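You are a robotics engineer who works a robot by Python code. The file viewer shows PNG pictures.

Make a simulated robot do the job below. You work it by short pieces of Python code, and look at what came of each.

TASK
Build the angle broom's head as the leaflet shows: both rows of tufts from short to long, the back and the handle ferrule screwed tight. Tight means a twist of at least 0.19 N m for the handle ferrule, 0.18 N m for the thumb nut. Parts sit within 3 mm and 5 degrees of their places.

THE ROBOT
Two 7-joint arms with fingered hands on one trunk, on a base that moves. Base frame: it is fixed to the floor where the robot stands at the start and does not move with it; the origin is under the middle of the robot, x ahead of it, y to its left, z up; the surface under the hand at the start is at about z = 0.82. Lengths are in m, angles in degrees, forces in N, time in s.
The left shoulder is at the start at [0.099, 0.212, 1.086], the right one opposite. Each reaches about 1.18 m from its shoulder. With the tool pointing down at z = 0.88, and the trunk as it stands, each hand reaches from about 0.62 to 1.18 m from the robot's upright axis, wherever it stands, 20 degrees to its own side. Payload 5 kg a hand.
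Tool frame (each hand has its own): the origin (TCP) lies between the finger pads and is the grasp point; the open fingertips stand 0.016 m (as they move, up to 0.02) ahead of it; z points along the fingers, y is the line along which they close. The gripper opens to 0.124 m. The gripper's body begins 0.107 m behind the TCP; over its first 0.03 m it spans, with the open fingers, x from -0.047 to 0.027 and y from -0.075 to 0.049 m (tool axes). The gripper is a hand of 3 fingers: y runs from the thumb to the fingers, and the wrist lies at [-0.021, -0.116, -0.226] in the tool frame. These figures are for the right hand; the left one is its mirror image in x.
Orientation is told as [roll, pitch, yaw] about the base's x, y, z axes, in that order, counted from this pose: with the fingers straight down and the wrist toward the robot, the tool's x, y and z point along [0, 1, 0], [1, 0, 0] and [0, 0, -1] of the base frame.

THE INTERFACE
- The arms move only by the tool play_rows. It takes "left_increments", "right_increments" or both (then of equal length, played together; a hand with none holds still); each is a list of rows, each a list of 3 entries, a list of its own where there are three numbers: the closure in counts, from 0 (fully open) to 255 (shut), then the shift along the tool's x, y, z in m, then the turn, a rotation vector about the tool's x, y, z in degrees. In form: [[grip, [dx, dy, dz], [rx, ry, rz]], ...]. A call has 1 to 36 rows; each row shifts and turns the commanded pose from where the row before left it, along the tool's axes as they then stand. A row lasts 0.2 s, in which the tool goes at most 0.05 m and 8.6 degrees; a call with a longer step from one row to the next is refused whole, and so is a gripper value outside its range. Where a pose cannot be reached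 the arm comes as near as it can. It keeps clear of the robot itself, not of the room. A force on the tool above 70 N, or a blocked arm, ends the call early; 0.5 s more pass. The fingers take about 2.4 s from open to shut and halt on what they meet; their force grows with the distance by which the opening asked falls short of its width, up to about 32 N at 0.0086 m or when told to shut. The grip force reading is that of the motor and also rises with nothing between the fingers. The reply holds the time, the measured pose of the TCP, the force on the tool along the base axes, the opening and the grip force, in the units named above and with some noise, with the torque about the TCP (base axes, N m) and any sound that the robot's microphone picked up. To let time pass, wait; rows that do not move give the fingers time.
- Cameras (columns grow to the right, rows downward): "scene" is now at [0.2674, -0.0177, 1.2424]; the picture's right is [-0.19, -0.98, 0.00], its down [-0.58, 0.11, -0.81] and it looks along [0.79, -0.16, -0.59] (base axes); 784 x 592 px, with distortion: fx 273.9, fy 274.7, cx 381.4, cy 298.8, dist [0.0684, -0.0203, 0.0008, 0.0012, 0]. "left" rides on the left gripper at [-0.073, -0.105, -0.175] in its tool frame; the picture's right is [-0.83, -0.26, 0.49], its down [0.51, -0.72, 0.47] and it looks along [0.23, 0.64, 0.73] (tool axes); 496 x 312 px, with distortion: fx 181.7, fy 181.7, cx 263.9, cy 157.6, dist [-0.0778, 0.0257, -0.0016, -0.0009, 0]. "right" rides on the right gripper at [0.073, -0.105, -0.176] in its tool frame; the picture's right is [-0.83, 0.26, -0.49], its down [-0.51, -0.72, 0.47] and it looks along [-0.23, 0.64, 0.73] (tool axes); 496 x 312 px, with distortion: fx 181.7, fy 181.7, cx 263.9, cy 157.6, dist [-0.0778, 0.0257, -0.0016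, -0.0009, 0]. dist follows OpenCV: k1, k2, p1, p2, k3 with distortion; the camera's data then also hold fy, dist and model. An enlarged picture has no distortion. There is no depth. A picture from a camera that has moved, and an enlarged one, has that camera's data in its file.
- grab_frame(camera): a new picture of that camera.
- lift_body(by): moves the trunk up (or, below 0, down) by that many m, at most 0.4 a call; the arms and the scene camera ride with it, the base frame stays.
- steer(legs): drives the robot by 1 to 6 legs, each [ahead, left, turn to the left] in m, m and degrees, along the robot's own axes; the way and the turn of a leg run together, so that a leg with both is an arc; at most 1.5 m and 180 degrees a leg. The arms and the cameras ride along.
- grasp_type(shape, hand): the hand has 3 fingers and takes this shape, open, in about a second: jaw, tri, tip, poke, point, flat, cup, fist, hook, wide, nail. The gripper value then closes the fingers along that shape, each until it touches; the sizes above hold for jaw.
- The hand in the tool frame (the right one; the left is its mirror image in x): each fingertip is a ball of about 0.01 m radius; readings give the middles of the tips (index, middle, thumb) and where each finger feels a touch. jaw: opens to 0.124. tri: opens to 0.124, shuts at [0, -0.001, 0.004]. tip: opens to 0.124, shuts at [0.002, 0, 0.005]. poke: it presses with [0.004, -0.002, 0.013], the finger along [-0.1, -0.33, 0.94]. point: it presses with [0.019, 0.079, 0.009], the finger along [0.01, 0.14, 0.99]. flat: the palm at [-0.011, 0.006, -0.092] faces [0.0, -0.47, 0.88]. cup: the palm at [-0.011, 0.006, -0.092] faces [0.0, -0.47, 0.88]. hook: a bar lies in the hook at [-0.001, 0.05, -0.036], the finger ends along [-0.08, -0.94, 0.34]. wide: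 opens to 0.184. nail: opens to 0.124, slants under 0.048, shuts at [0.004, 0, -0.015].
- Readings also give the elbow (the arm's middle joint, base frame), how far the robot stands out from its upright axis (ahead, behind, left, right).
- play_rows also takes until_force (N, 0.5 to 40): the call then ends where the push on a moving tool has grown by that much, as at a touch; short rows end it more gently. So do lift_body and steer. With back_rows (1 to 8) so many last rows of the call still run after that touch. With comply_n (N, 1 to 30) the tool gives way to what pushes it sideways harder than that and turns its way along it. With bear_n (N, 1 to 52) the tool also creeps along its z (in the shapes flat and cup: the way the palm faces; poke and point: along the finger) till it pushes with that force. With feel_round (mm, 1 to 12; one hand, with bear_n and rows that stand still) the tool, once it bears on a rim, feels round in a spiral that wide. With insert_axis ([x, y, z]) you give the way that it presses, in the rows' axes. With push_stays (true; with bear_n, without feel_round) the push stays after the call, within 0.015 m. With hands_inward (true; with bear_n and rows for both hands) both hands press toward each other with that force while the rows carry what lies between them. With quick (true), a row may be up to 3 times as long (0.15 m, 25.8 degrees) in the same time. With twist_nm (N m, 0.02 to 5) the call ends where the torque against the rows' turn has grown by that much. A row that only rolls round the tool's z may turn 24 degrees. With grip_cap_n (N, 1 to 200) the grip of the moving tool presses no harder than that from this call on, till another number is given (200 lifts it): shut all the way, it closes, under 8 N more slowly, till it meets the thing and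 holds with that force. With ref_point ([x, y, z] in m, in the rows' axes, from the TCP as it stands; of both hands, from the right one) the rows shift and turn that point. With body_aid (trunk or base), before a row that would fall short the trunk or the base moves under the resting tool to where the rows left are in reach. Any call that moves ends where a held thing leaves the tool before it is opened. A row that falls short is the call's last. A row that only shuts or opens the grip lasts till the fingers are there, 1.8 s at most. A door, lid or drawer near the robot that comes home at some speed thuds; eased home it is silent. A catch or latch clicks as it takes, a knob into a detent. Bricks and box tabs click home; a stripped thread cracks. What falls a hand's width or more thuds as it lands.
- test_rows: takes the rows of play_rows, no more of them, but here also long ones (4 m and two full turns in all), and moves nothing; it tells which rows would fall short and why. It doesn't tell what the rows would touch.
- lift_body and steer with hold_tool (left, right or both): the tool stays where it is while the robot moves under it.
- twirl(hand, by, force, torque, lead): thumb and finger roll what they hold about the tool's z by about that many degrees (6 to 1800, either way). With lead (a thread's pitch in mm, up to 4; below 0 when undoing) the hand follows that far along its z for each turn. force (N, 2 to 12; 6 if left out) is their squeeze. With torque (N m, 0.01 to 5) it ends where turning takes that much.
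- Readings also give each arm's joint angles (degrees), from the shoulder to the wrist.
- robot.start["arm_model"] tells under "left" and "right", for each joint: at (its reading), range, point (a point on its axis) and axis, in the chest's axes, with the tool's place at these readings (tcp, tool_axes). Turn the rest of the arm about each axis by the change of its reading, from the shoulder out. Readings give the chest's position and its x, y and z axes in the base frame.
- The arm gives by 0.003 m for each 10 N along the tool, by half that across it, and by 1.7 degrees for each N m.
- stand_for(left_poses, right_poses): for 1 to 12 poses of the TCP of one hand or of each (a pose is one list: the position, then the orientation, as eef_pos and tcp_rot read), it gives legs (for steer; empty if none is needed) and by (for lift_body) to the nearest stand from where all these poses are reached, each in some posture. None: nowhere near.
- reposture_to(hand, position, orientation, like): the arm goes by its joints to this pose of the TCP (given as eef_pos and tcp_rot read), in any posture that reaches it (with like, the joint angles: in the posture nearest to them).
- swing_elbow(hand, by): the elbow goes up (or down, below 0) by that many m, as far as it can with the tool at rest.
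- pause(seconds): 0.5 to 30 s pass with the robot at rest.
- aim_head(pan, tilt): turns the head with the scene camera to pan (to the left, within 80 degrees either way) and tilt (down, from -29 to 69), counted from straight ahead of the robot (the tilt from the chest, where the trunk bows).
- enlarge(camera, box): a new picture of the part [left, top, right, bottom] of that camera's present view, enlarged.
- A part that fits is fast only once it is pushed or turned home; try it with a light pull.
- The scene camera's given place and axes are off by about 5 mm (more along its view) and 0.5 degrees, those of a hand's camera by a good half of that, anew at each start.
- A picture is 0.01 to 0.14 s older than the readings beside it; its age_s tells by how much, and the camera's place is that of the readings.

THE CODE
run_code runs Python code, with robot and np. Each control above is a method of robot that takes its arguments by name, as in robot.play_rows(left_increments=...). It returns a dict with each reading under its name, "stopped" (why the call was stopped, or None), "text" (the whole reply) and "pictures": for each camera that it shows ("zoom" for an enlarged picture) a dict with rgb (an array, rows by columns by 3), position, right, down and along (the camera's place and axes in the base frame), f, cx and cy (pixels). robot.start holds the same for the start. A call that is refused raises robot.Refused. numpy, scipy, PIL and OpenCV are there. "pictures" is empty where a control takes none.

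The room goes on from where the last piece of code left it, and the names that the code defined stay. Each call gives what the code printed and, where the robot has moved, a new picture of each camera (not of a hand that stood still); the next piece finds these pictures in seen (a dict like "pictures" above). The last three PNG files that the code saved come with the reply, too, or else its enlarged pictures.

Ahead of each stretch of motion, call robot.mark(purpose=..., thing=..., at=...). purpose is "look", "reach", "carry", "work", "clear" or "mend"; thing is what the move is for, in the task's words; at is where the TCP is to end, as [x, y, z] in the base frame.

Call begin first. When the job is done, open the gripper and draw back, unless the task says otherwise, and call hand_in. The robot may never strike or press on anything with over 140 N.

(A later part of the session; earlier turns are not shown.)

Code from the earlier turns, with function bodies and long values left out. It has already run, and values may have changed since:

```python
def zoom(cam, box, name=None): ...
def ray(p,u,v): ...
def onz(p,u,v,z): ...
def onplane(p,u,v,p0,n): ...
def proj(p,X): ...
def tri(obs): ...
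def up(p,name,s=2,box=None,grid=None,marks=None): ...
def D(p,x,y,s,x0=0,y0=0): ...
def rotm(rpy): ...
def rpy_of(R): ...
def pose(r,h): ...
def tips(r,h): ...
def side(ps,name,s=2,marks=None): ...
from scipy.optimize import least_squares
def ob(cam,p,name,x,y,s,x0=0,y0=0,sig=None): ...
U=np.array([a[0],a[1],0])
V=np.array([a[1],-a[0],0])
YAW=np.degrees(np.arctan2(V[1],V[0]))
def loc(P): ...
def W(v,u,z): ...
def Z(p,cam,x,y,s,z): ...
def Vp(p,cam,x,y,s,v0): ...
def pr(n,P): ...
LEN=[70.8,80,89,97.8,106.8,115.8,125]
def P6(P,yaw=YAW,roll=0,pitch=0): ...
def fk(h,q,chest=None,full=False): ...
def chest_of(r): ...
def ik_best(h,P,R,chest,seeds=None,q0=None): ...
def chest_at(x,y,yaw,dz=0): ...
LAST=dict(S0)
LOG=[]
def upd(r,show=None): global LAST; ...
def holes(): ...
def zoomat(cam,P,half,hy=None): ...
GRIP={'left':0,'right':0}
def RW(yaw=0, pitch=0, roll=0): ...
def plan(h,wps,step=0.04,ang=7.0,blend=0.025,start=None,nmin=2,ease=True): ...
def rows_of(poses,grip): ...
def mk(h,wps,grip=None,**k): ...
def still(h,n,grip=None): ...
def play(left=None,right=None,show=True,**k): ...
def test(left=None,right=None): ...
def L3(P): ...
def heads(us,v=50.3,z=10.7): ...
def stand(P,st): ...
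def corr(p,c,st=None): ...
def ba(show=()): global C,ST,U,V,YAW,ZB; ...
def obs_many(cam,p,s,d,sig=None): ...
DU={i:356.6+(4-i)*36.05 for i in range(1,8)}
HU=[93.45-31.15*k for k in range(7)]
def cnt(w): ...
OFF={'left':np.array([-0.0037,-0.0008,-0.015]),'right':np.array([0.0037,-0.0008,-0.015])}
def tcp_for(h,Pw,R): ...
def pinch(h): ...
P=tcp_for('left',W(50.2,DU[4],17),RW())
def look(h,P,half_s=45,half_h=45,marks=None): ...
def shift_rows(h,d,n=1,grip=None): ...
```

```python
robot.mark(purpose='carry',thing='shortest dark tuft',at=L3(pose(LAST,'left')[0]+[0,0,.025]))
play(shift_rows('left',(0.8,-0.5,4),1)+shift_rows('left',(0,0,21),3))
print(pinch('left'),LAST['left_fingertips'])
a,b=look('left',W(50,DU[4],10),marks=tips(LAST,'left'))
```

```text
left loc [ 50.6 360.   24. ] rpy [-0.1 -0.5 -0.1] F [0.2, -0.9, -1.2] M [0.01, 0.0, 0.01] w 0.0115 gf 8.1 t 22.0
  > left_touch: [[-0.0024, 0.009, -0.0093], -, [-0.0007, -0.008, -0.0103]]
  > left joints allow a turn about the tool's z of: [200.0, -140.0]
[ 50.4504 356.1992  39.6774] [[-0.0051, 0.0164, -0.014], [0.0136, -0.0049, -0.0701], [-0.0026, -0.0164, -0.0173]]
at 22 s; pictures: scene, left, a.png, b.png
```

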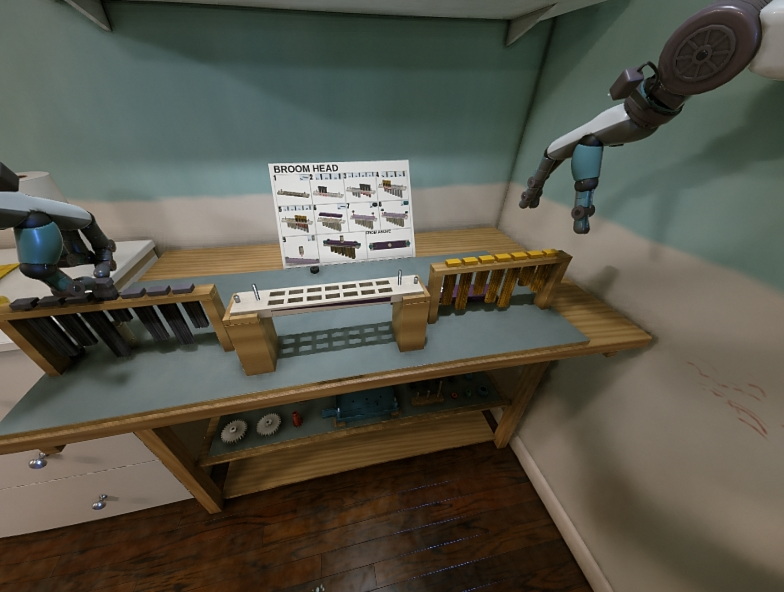

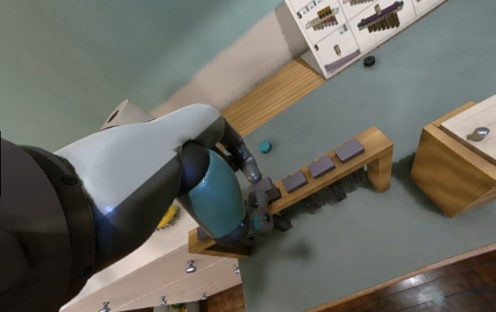

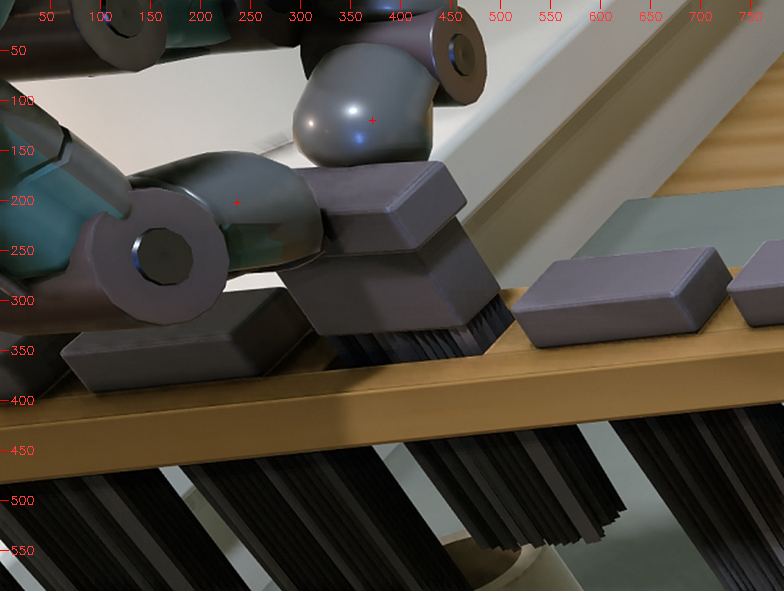

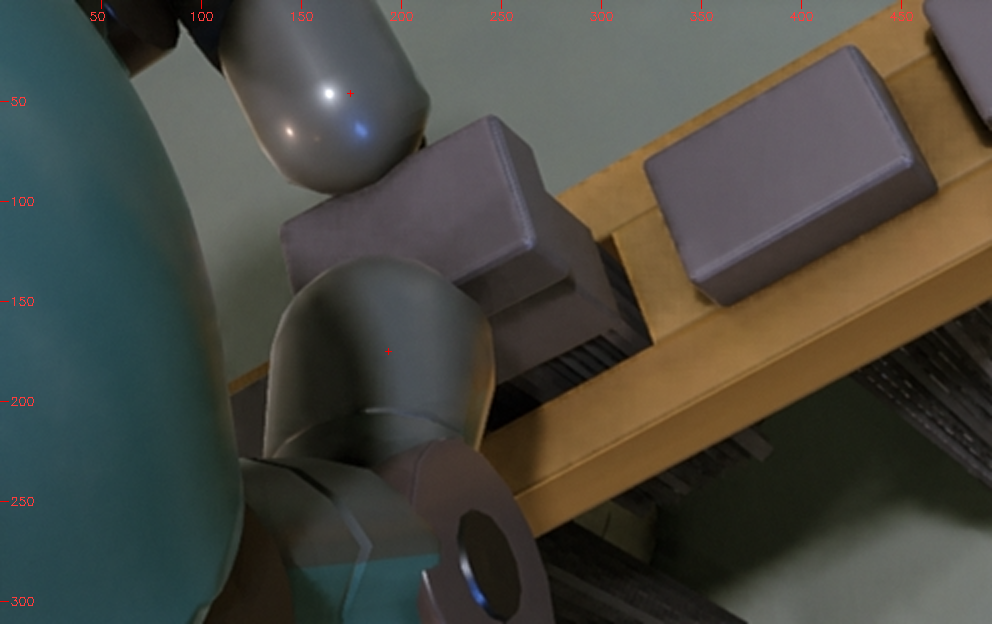

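```python
OFF['left']=np.array([-0.0038,0.0,-0.0156]); OFF['right']=np.array([0.0038,0.0,-0.0156])
zt=15.8+LEN[0]
P1=tcp_for('left',W(50.2,DU[4],zt+38),RW()); P2=tcp_for('left',W(12.6,HU[0],zt+42),RW()); P3=tcp_for('left',W(12.6,HU[0],zt+8),RW())
robot.mark(purpose='carry',thing='shortest dark tuft',at=L3(P3))
play(mk('left',[(P1,RW()),(P2,None),(P3,None)],step=0.028,blend=0.025))
print(pinch('left'),LAST['left_fingertips'])
def box(v,u,z0,z1,dv,du): return np.array([W(v+a*dv,u+b*du,z) for z in (z0,z1) for a in(-1,1) for b in (-1,1)])
pv=pinch('left')
M=np.vstack([holes()[:8],box(pv[0],pv[1],pv[2]-zt,pv[2]-15.8-18,5.3,10.5),tips(LAST,'left')])
a=zoomat('scene',W(12.6,HU[0],45),55); b=zoomat('left',W(12.6,HU[0],40),45)
up(a,'a.png',2,grid=50,marks=proj(corr(a,'scene'),M)); up(b,'b.png',2,grid=50,marks=proj(corr(b,'left'),M))
```

```text
left loc [14.8 97.6 79.6] rpy [ 0.2 -0.1 -0. ] F [0.2, 0.4, 0.1] M [-0.01, 0.0, -0.01] w 0.0115 gf 8.3 t 25.4
  > left_touch: [[-0.0021, 0.0089, -0.0095], -, [-0.0014, -0.0085, -0.0104]]
  > left joints allow a turn about the tool's z of: [230.0, -110.0]
[14.7222 93.7174 95.2577] [[-0.0051, 0.0164, -0.014], [0.0136, -0.0049, -0.0701], [-0.0026, -0.0164, -0.0173]]
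at 25 s; pictures: scene, left, a.png, b.png
```

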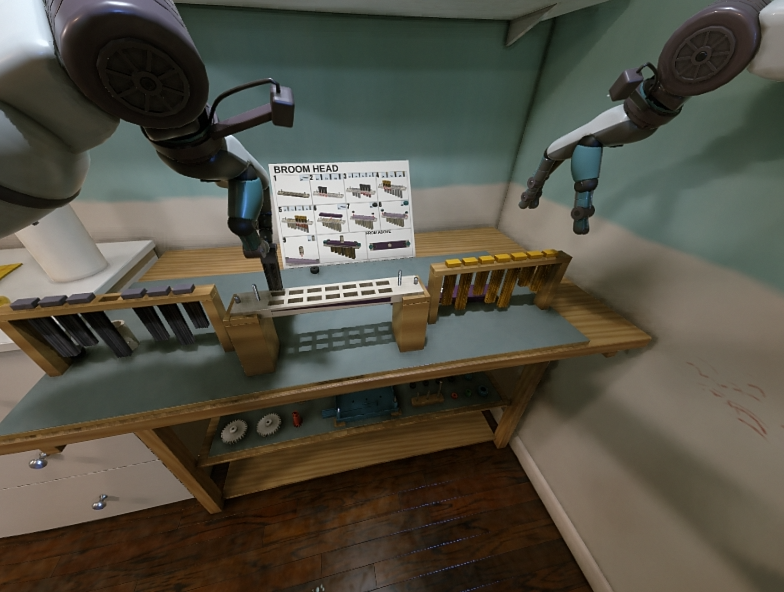

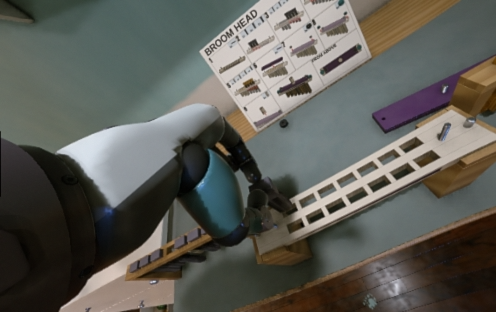

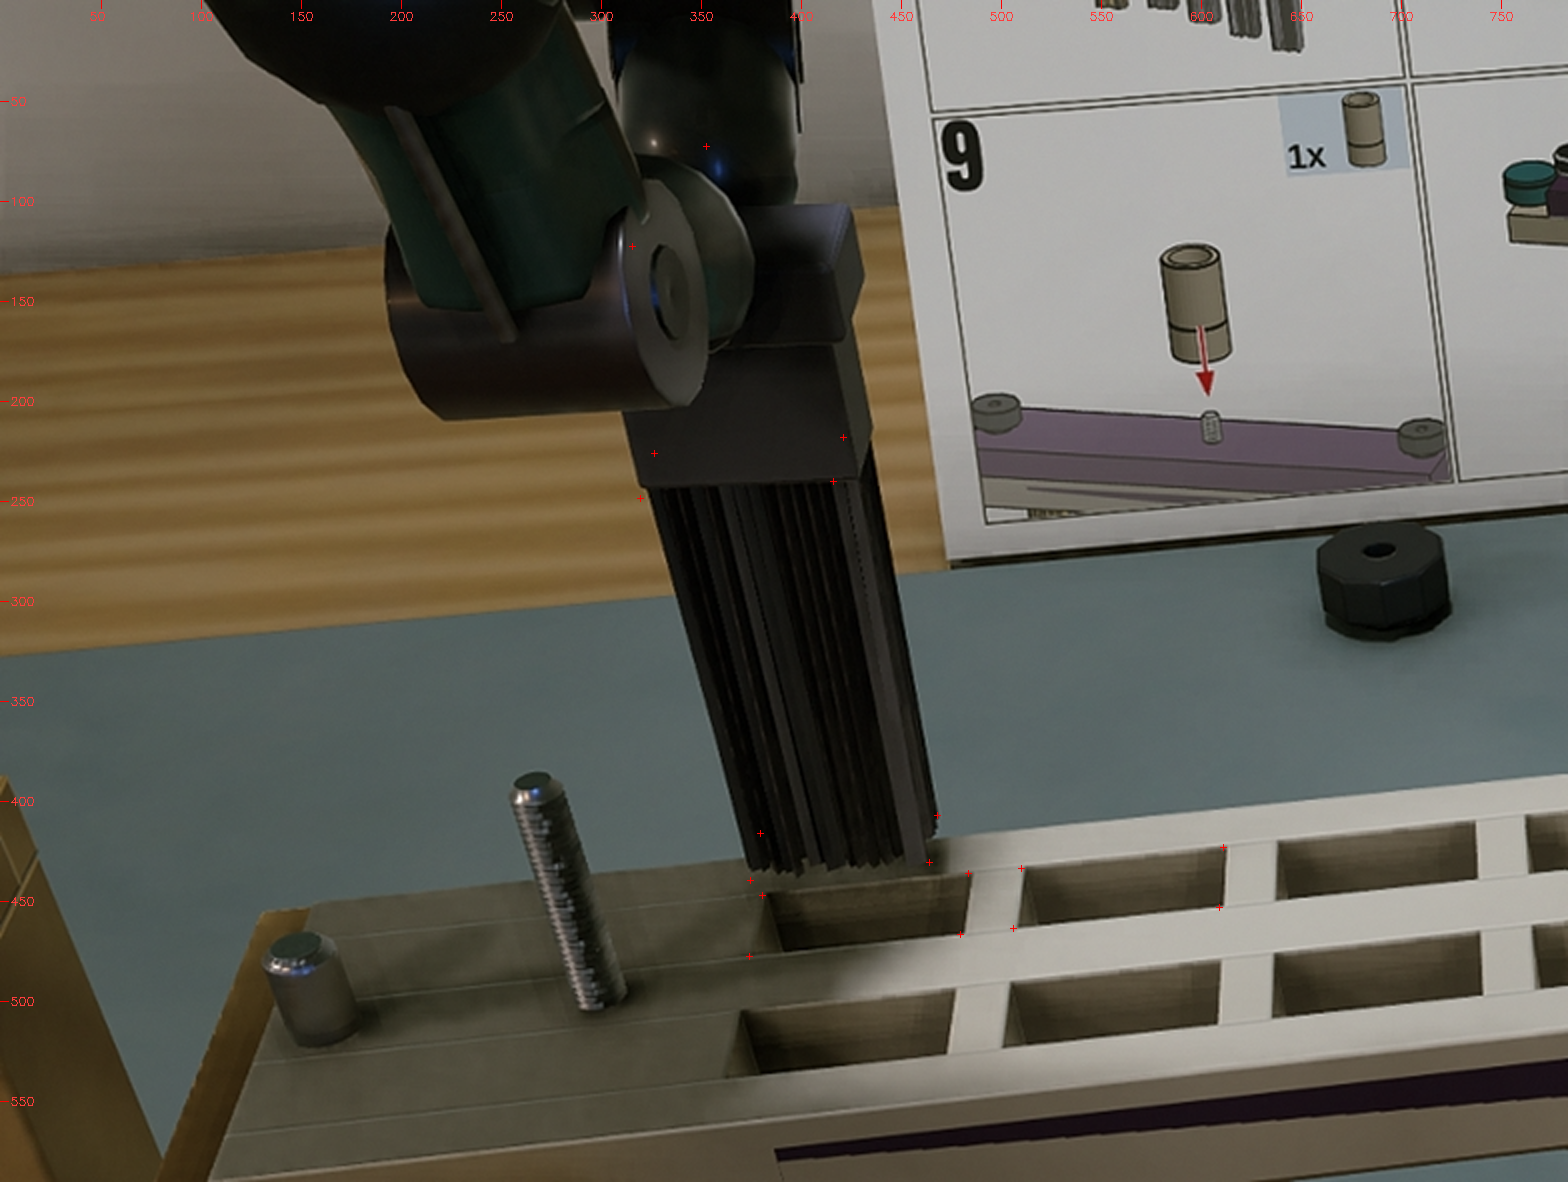

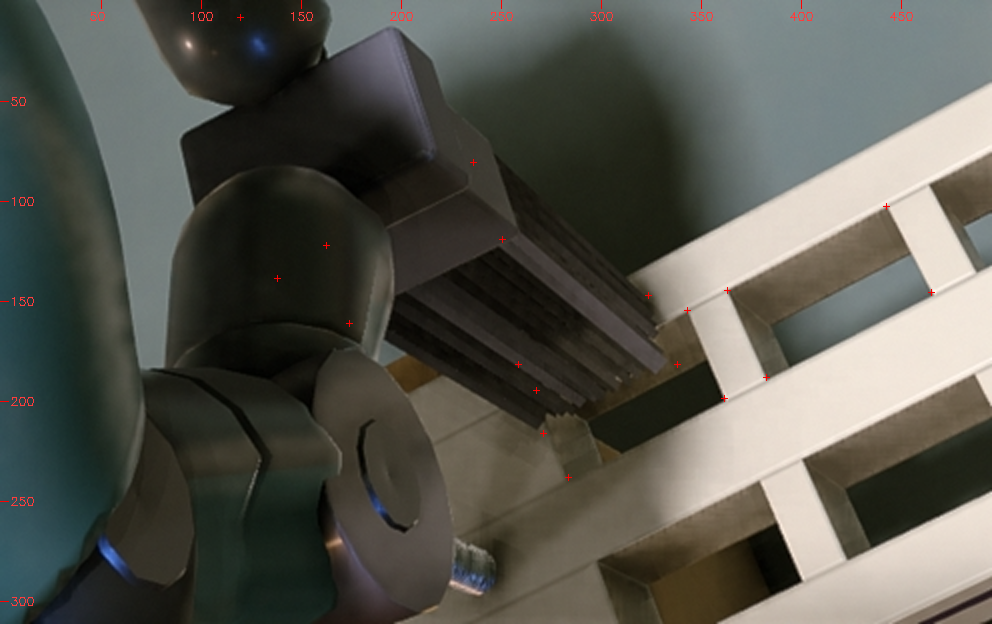

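```python
def T2(a,b,h,pa,pb,sa=2,sb=2):
    X,e=tri([D(corr(a,'scene'),*pa,sa),D(corr(b,h),*pb,sb)]); return np.round(loc(X),1),e[0]*2e3
for n,pa,pb in [('plug fr',(859,478),(519,234)),('head top fr',(832,270),(430,155)),('head top br',(848,204),(394,27)),('head bot fr',(846,340),(468,185)),('bristle fr',(926,861),(668,366)),('bristle fl',(752,872),(541,428)),('hole fr',(970,873),(689,310))]:
    print(n,*T2(a,b,'left',pa,pb))
print(loc(Vp(a,'scene',639,486,2,8.5)),loc(Vp(a,'scene',859,478,2,8.5)))
```

```text
plug fr [ 8.7 80.6 62. ] 0.8
head top fr [ 7.  77.9 88.5] 1.2
head top br [22.7 77.3 89.1] 0.4
head bot fr [ 6.7 78.1 80.2] 1.0
bristle fr [ 9.7 84.   8.7] 0.8
bristle fl [  9.8 103.8   9.6] 0.2
hole fr [19.2 80.8  0.1] 0.0
[  8.5    103.752   63.3894] [ 8.5    80.1681 61.9786]
at 25 s; pictures: none, as the robot has not moved
```

```python
robot.mark(purpose='carry',thing='shortest dark tuft',at=L3(tcp_for('left',W(12.6,HU[0],17),RW())))
play(shift_rows('left',(-2.1,0,-3),1)+still('left',1))
print(pinch('left'))
pv=pinch('left')
play(shift_rows('left',(12.6-pv[0],0,-4),1)+shift_rows('left',(0,1.2,-50),10),until_force=2.5)
pv=pinch('left');print(pv)
a,b=look('left',W(12.6,HU[0],15),35,35,marks=holes()[:8])
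```

```text
left loc [13.4 97.4 75.9] rpy [ 0.2  0.  -0. ] F [0.6, -0.2, -0.3] M [0.0, -0.04, -0.01] w 0.0115 gf 8.4 t 25.9
  > left_touch: [[-0.0017, 0.0091, -0.009], -, [-0.0006, -0.0088, -0.0103]]
  > left joints allow a turn about the tool's z of: [230.0, -110.0]
[13.3614 93.5352 91.5578]
left loc [10.  99.2 20.1] rpy [0.1 0.1 0.5] F [-0.1, 0.2, -1.0] M [-0.01, 0.03, 0.01] w 0.0114 gf 8.1 t 28.5
  > left_touch: [[-0.0013, 0.0082, -0.0098], -, [0.0001, -0.0094, -0.0091]]
  > left joints allow a turn about the tool's z of: [230.0, -110.0]
[ 9.0189 94.6312 36.0651]
at 29 s; pictures: scene, left, a.png, b.png
```

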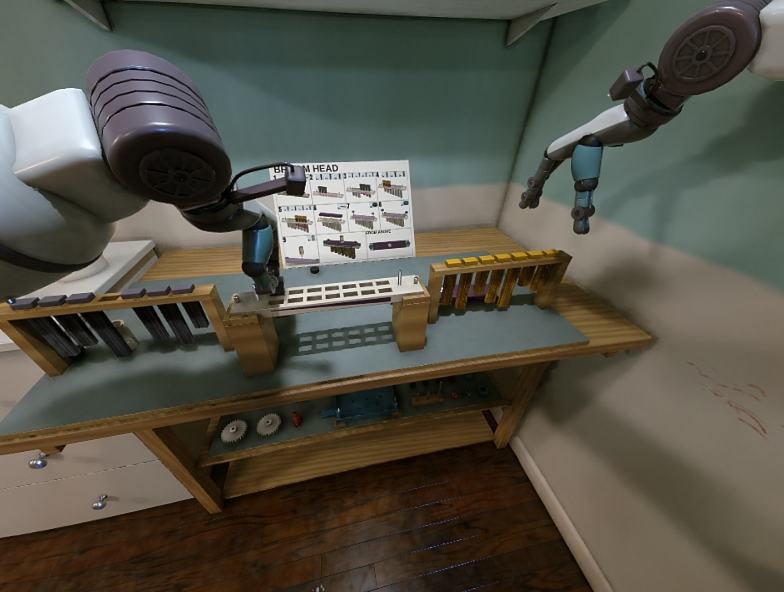

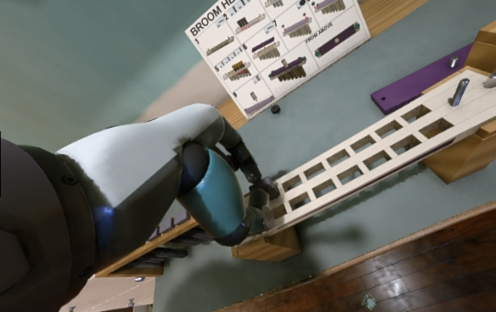

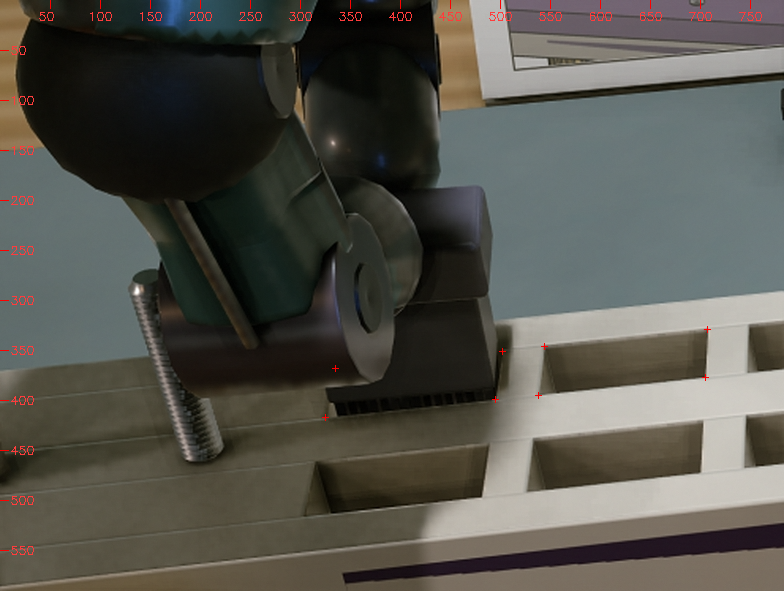

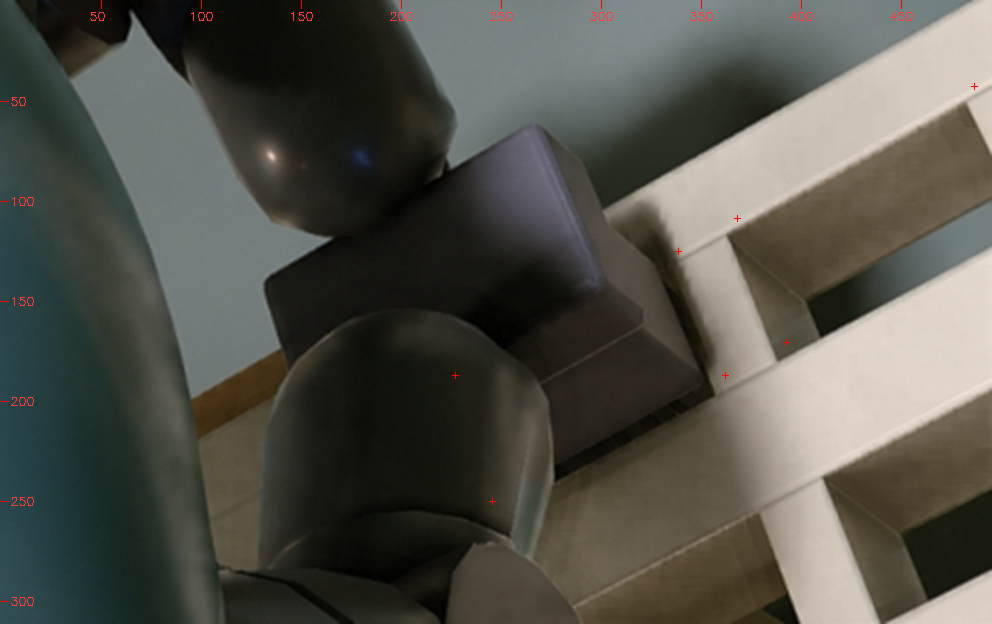

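```python
print(a['position'],a['along'],b['position'])
p,R=pose(LAST,'left'); print('cam in tool',R.T@(b['position']-p))
print([np.round(loc(l['right_eef_pos']),1) for l in LOG[2:] if 'right_eef_pos' in l])
print([l['chest position'] for l in LOG[2:] if 'chest position' in l])
for i in range(3):
    g=robot.grab_frame(camera='left')['pictures']['left']; print(g['position'],g['along'])
for i in range(2):
    r=upd(robot.pause(seconds=0.5),['left']); print(r['left_joint angles'])
    g=robot.grab_frame(camera='left')['pictures']['left']; print(g['position'],g['along'])
```

```text
[ 0.1307 -0.0639  1.2458] [ 0.7668 -0.2613 -0.5863] [ 0.4466 -0.0787  1.1666]
cam in tool [-0.0734 -0.1054 -0.1761]
[array([  49.1, -430.9,   94.6]), array([  49.4, -431.1,   94.4]), array([  49.3, -431.1,   94.4]), array([  49.1, -431. ,   94.6]), array([  49.6, -430.9,   94.3]), array([  49.1, -431.2,   94.5]), array([  49.3, -431.1,   94.5]), array([  49.2, -431.3,   94.4]), array([  49.2, -431.2,   94.4]), array([  49.4, -431. ,   94.4])]
[[-0.0495, -0.0224, 1.1011], [-0.0493, -0.0226, 1.1011], [-0.0495, -0.0227, 1.1011], [-0.0496, -0.0225, 1.1011], [-0.0491, -0.0225, 1.1011], [-0.0496, -0.0227, 1.1011], [-0.0494, -0.0226, 1.1011], [-0.0499, -0.0224, 1.1009], [-0.0499, -0.0223, 1.1009], [-0.0497, -0.0222, 1.1004]]
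[ 0.4466 -0.0787  1.1666] [ 0.6637  0.1529 -0.7323]
[ 0.4466 -0.0787  1.1666] [ 0.6637  0.1529 -0.7323]
[ 0.4466 -0.0787  1.1666] [ 0.6637  0.1529 -0.7323]
left loc [10.  99.2 20.3] rpy [0.1 0.1 0.5] F [0.8, -0.6, 0.1] M [0.0, -0.04, 0.0] w 0.0114 gf 8.1 t 29.0
[123.2, 43.2, -69.3, 123.4, 61.9, -98.5, 73.3]
[ 0.4467 -0.0787  1.1668] [ 0.6637  0.153  -0.7322]
left loc [10.  99.2 20.3] rpy [0.1 0.1 0.5] F [0.6, 0.0, -0.3] M [0.0, -0.02, 0.0] w 0.0114 gf 7.6 t 29.5
[123.2, 43.2, -69.3, 123.4, 61.9, -98.5, 73.3]
[ 0.4466 -0.0787  1.1669] [ 0.6637  0.153  -0.7323]
at 30 s; pictures: scene
```

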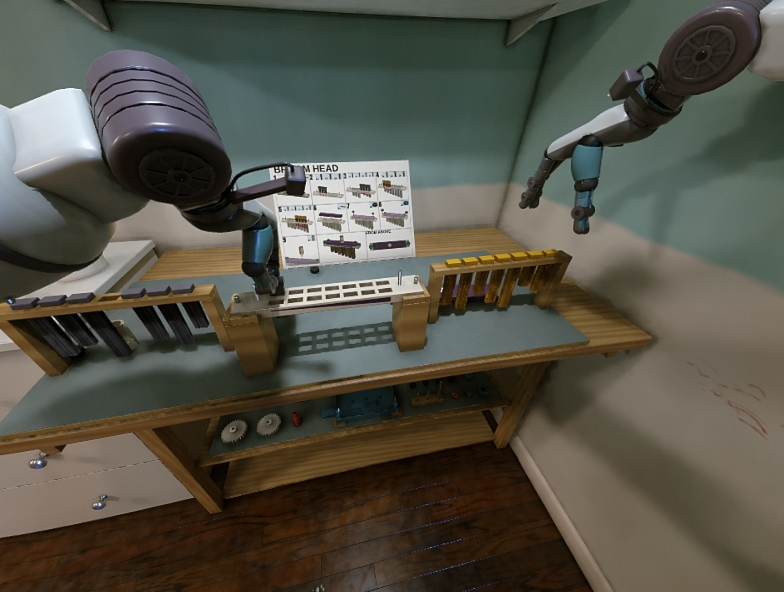

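```python
from scipy.ndimage import map_coordinates, gaussian_filter
FILLED=set()
def block_edges(skip=()):
    E=[] # (point, tangent, normal toward bright side)
    for row,v in (('F',12.55),('N',-12.55)):
        for k,u in enumerate(HU):
            if (row,k) in FILLED or (row,k) in skip: continue
            for s in (-1,1):
                for t in np.linspace(-9,9,5): E.append((W(v+s*6.7,u+t,0),U,s*V))
                for t in np.linspace(-4,4,4): E.append((W(v+t,u+s*12.35,0),V,s*U))
    for t in np.linspace(-115,115,24): E.append((W(27.95,t,0),U,-V))
    for t in np.linspace(-155,155,30): E.append((W(-27.95,t,0),U,V))
    return E
def fit_cam(pics,cam,E,search=3.5,verbose=True,prior=(0.003,0.006)):
    Xs=np.array([e[0] for e in E]); Ts=np.array([e[1] for e in E]); Ns=np.array([e[2] for e in E])
    base=[corr(p,cam) for p in pics]
    G=[np.log(gaussian_filter(p['rgb'].astype(float).mean(2),0.8)+12) for p in pics]
    d=np.zeros(6)
    def cur(q,d): 
        q=dict(q); q.pop('_old',None); return corr(q,d)
    def geom(q):
        uv=proj(q,Xs); t=proj(q,Xs+Ts*1e-3)-uv; n0=proj(q,Xs+Ns*1e-3)-uv
        t/=np.linalg.norm(t,axis=1)[:,None]; n=np.stack([-t[:,1],t[:,0]],1); n*=np.sign((n*n0).sum(1))[:,None]
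        return uv,n
    def grad(g,uv,n): 
        return map_coordinates(g,[uv[...,1]+n[...,1],uv[...,0]+n[...,0]],order=1,mode='nearest')-map_coordinates(g,[uv[...,1]-n[...,1],uv[...,0]-n[...,0]],order=1,mode='nearest')
    def inside(q,uv): Hh,Ww=q['rgb'].shape[:2]; return (uv[:,0]>6)&(uv[:,0]<Ww-6)&(uv[:,1]>6)&(uv[:,1]<Hh-6)
    best=(-1,None)
    for dx in np.arange(-search,search+.01,.35):
        for dy in np.arange(-search,search+.01,.35):
            dd=np.array([dx*1e-3,dy*1e-3,0,0,0,0]); sc=0
            for q,g in zip(base,G):
                qq=cur(q,dd); uv,n=geom(qq); m=inside(qq,uv); sc+=np.clip(grad(g,uv[m],n[m]*2),0,0.4).sum()
            if sc>best[0]: best=(sc,dd)
    d=best[1]
    for it,rg in enumerate((5,3,2)):
        ms=[]
        for q,g in zip(base,G):
            qq=cur(q,d); uv,n=geom(qq); m=inside(qq,uv); s=np.arange(-rg,rg+.01,.25)
            gr=grad(g,uv[:,None]+n[:,None]*s[None,:,None],n[:,None]*np.ones((1,len(s),1)))
            j=gr.argmax(1); ok=m&(gr.max(1)>0.07)&(j>0)&(j<len(s)-1)
            ms.append((q,ok,uv+n*s[j][:,None],n))
        def f(x):
            r=[(((proj(cur(q,x),Xs[ok])-tg[ok])*n[ok]).sum(1))/0.6 for q,ok,tg,n in ms]
            return np.concatenate(r+[x[:3]/prior[0],x[3:]/prior[1]])
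        o=least_squares(f,d,x_scale=1e-3,loss='cauchy'); d=o.x
    if verbose: print('fit',cam,'n',len(o.fun)-6,'med',round(float(np.median(np.abs(o.fun)))*.6,2),np.round(d[:3]*1e3,1),np.round(np.degrees(d[3:]),2))
    return d,[cur(q,d) for q in base]
def true_pose(h,q_nom,q_fit):
    """TCP pose moved by the same rigid motion as the fitted camera"""
    Rn=np.stack([q_nom['right'],q_nom['down'],q_nom['along']],1); Rf=np.stack([q_fit['right'],q_fit['down'],q_fit['along']],1)
    dR=Rf@Rn.T; p,R=pose(LAST,h); return dR@(p-q_nom['position'])+q_fit['position'],dR@R
p1=zoom('left',[255,140,380,245]); p2=zoom('left',[360,80,496,190])
d,(q1,q2)=fit_cam([p1,p2],'left',block_edges([('F',0)]))
Pt,Rt=true_pose('left',corr(p1,'left'),q1); print('true TCP',loc(Pt),rpy_of(Rt)-[0,0,YAW])
sa=zoomat('scene',W(0,-10,0),100); d,(qs,)=fit_cam([sa],'scene',block_edges([('F',0)]))
up(p1,'a.png',2,marks=proj(q1,holes())); up(p2,'b.png',2,marks=proj(q2,holes())); up(sa,'c.png',2,marks=proj(qs,holes()))
```

```text
fit left n 333 med 0.25 [-1.1 -3.3  2.4] [-0.54  0.65  0.11]
true TCP [11.9035 97.9912 18.8105] [-0.1511  0.9067  0.3642]
fit scene n 283 med 0.26 [-1.5 -2.  -0.8] [-0.25  0.18 -0.01]
at 30 s; pictures: a.png, b.png, c.png
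```

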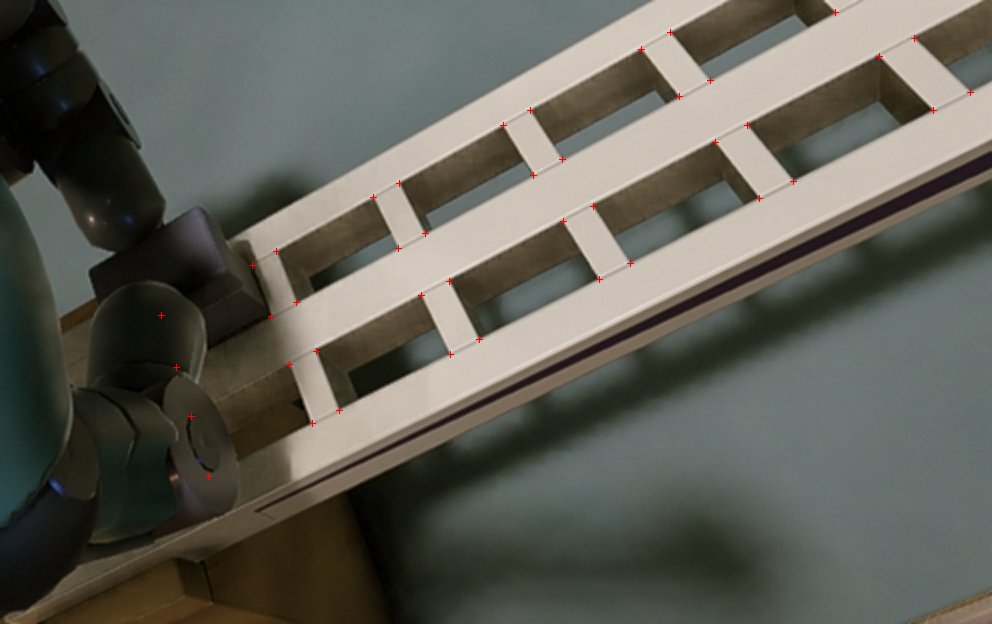

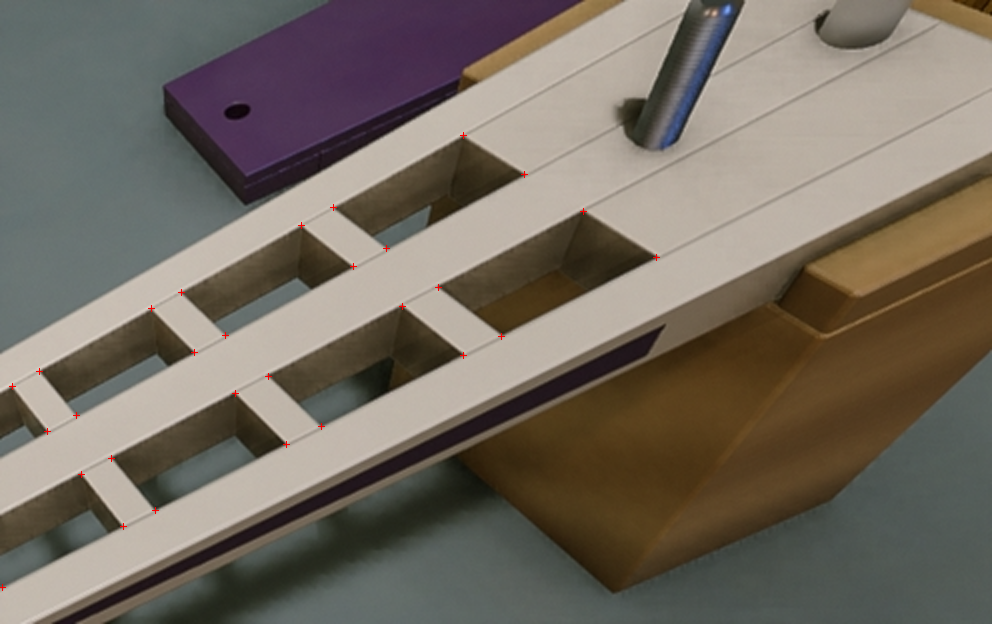

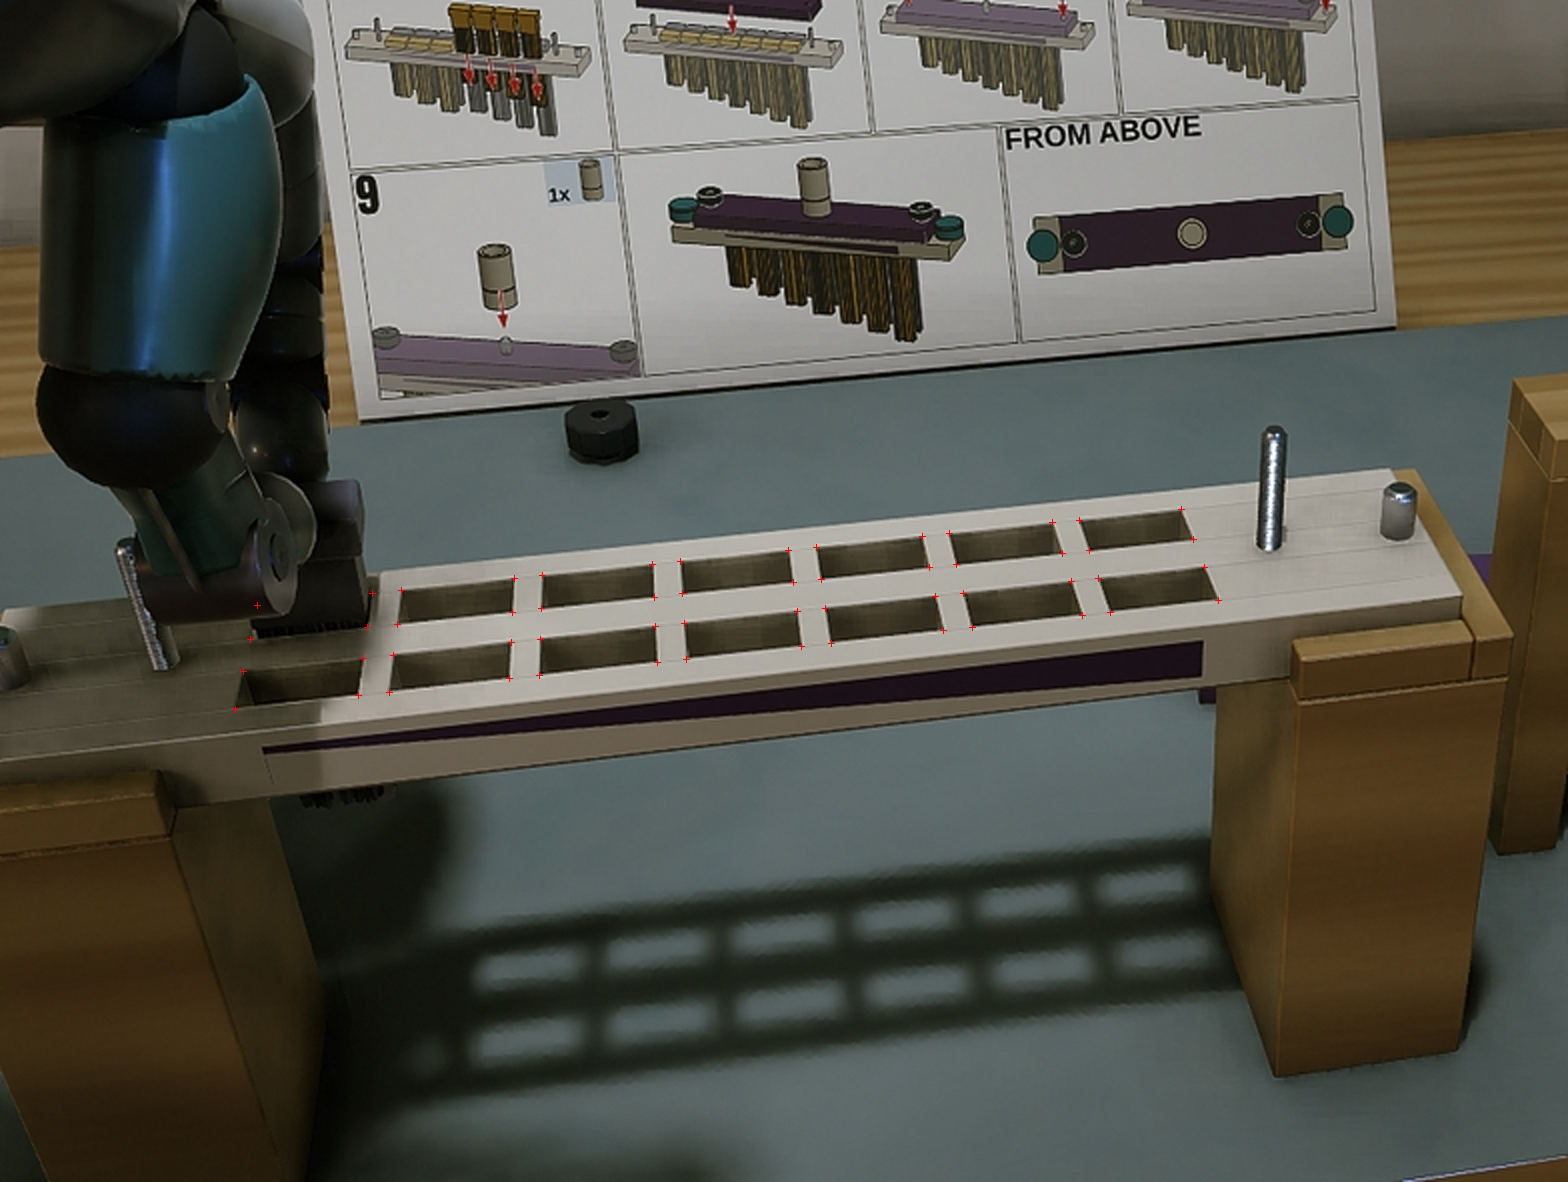

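```python
play(shift_rows('left',(1.3,1.2,0),1)+shift_rows('left',(0,0.6,-24),8),until_force=3)
pv=pinch('left');print(pv)
def locate(h,skip=(),boxes=None,verbose=True,E=None):
    g=robot.grab_frame(camera=h)['pictures'][h]
    E=E or block_edges(skip)
    uv=proj(corr(g,h),np.array([e[0] for e in E])); m=(uv[:,0]>3)&(uv[:,0]<493)&(uv[:,1]>3)&(uv[:,1]<309)
    m&=(uv[:,0]>245) if h=='left' else (uv[:,0]<283)
    uv=uv[m]; x0,x1=uv[:,0].min()-6,uv[:,0].max()+6; xs=np.linspace(max(x0,0),min(x1,496),3); ps=[]
    for i in range(2):
        mm=(uv[:,0]>=xs[i])&(uv[:,0]<=xs[i+1])
        if mm.sum()>3: ps.append(zoom(h,[int(xs[i]),int(max(0,uv[mm,1].min()-6)),int(xs[i+1]),int(min(312,uv[mm,1].max()+6))]))
    d,qs=fit_cam(ps,h,E,verbose=verbose)
    Pt,Rt=true_pose(h,corr(ps[0],h),qs[0]); ft=np.array(LAST[h+'_fingertips']); pm=loc(Pt+Rt@(ft[0]+ft[2])/2)
    if verbose: print('true TCP',np.round(loc(Pt),1),np.round(rpy_of(Rt)-[0,0,YAW],1),'pinch',np.round(pm,1),'err',np.round(loc(Pt)-loc(pose(LAST,h)[0]),1))
    return dict(P=Pt,R=Rt,pinch=pm,d=d,qs=qs,err=Pt-pose(LAST,h)[0])
lo=locate('left',[('F',0)])
a,b=look('left',W(12.6,HU[0],10),35,35,marks=holes()[:8])
```

```text
left loc [10.2 99.9 18.3] rpy [0.1 0.1 0.5] F [-1.1, -0.9, 1.3] M [0.01, 0.0, -0.02] w 0.0114 gf 8.2 t 30.8
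STOPPED: stopped in row 4 (left hand): the force on the tool changed by as much as was asked; the commanded pose now lies on the row's line, as far along as the tool got
  > left_touch: [[-0.0016, 0.0081, -0.0078], -, [-0.0013, -0.0095, -0.0094]]
  > left joints allow a turn about the tool's z of: [230.0, -120.0]
  > stopped in row 4 (left hand): the force on the tool changed by as much as was asked; the commanded pose now lies on the row's line, as far along as the tool got
[ 9.2382 95.2652 34.2651]
fit left n 329 med 0.25 [-0.9 -3.3  2.6] [-0.48  0.63  0.11]
true TCP [12.3 98.5 16.7] [-0.2  0.8  0.3] pinch [11.5 94.  32.7] err [ 2.1 -1.4 -1.6]
at 31 s; pictures: scene, a.png, b.png
```

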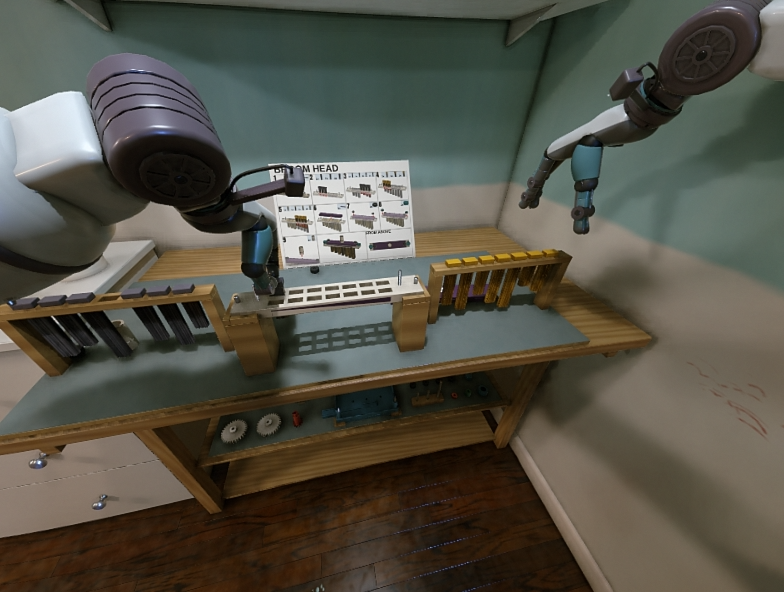

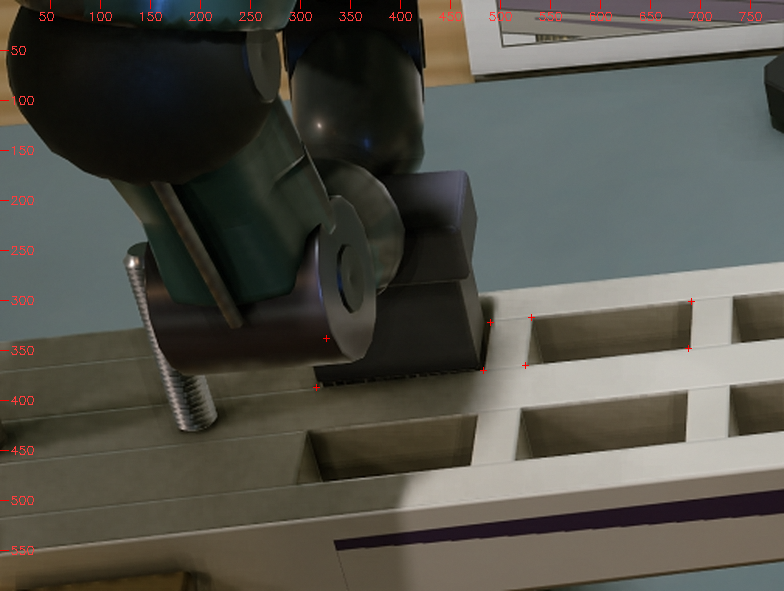

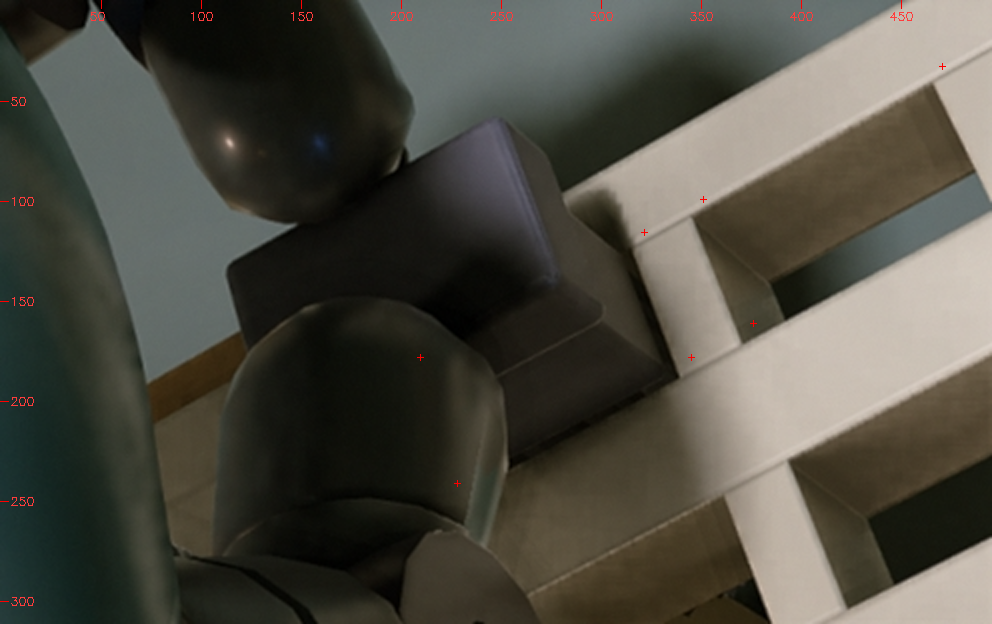

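```python
def fixed(p,h,d): 
    q=corr(p,h); return corr(q,d)
a=zoomat('scene',W(12.6,HU[0],10),22); b=zoomat('left',W(12.6,HU[0]-5,10),22)
up(a,'a.png',2,grid=50,marks=proj(corr(a,'scene'),holes()[:8])); up(b,'b.png',3,grid=50,marks=proj(fixed(b,'left',lo['d']),holes()[:8]))
```

```text
at 31 s; pictures: a.png, b.png
```

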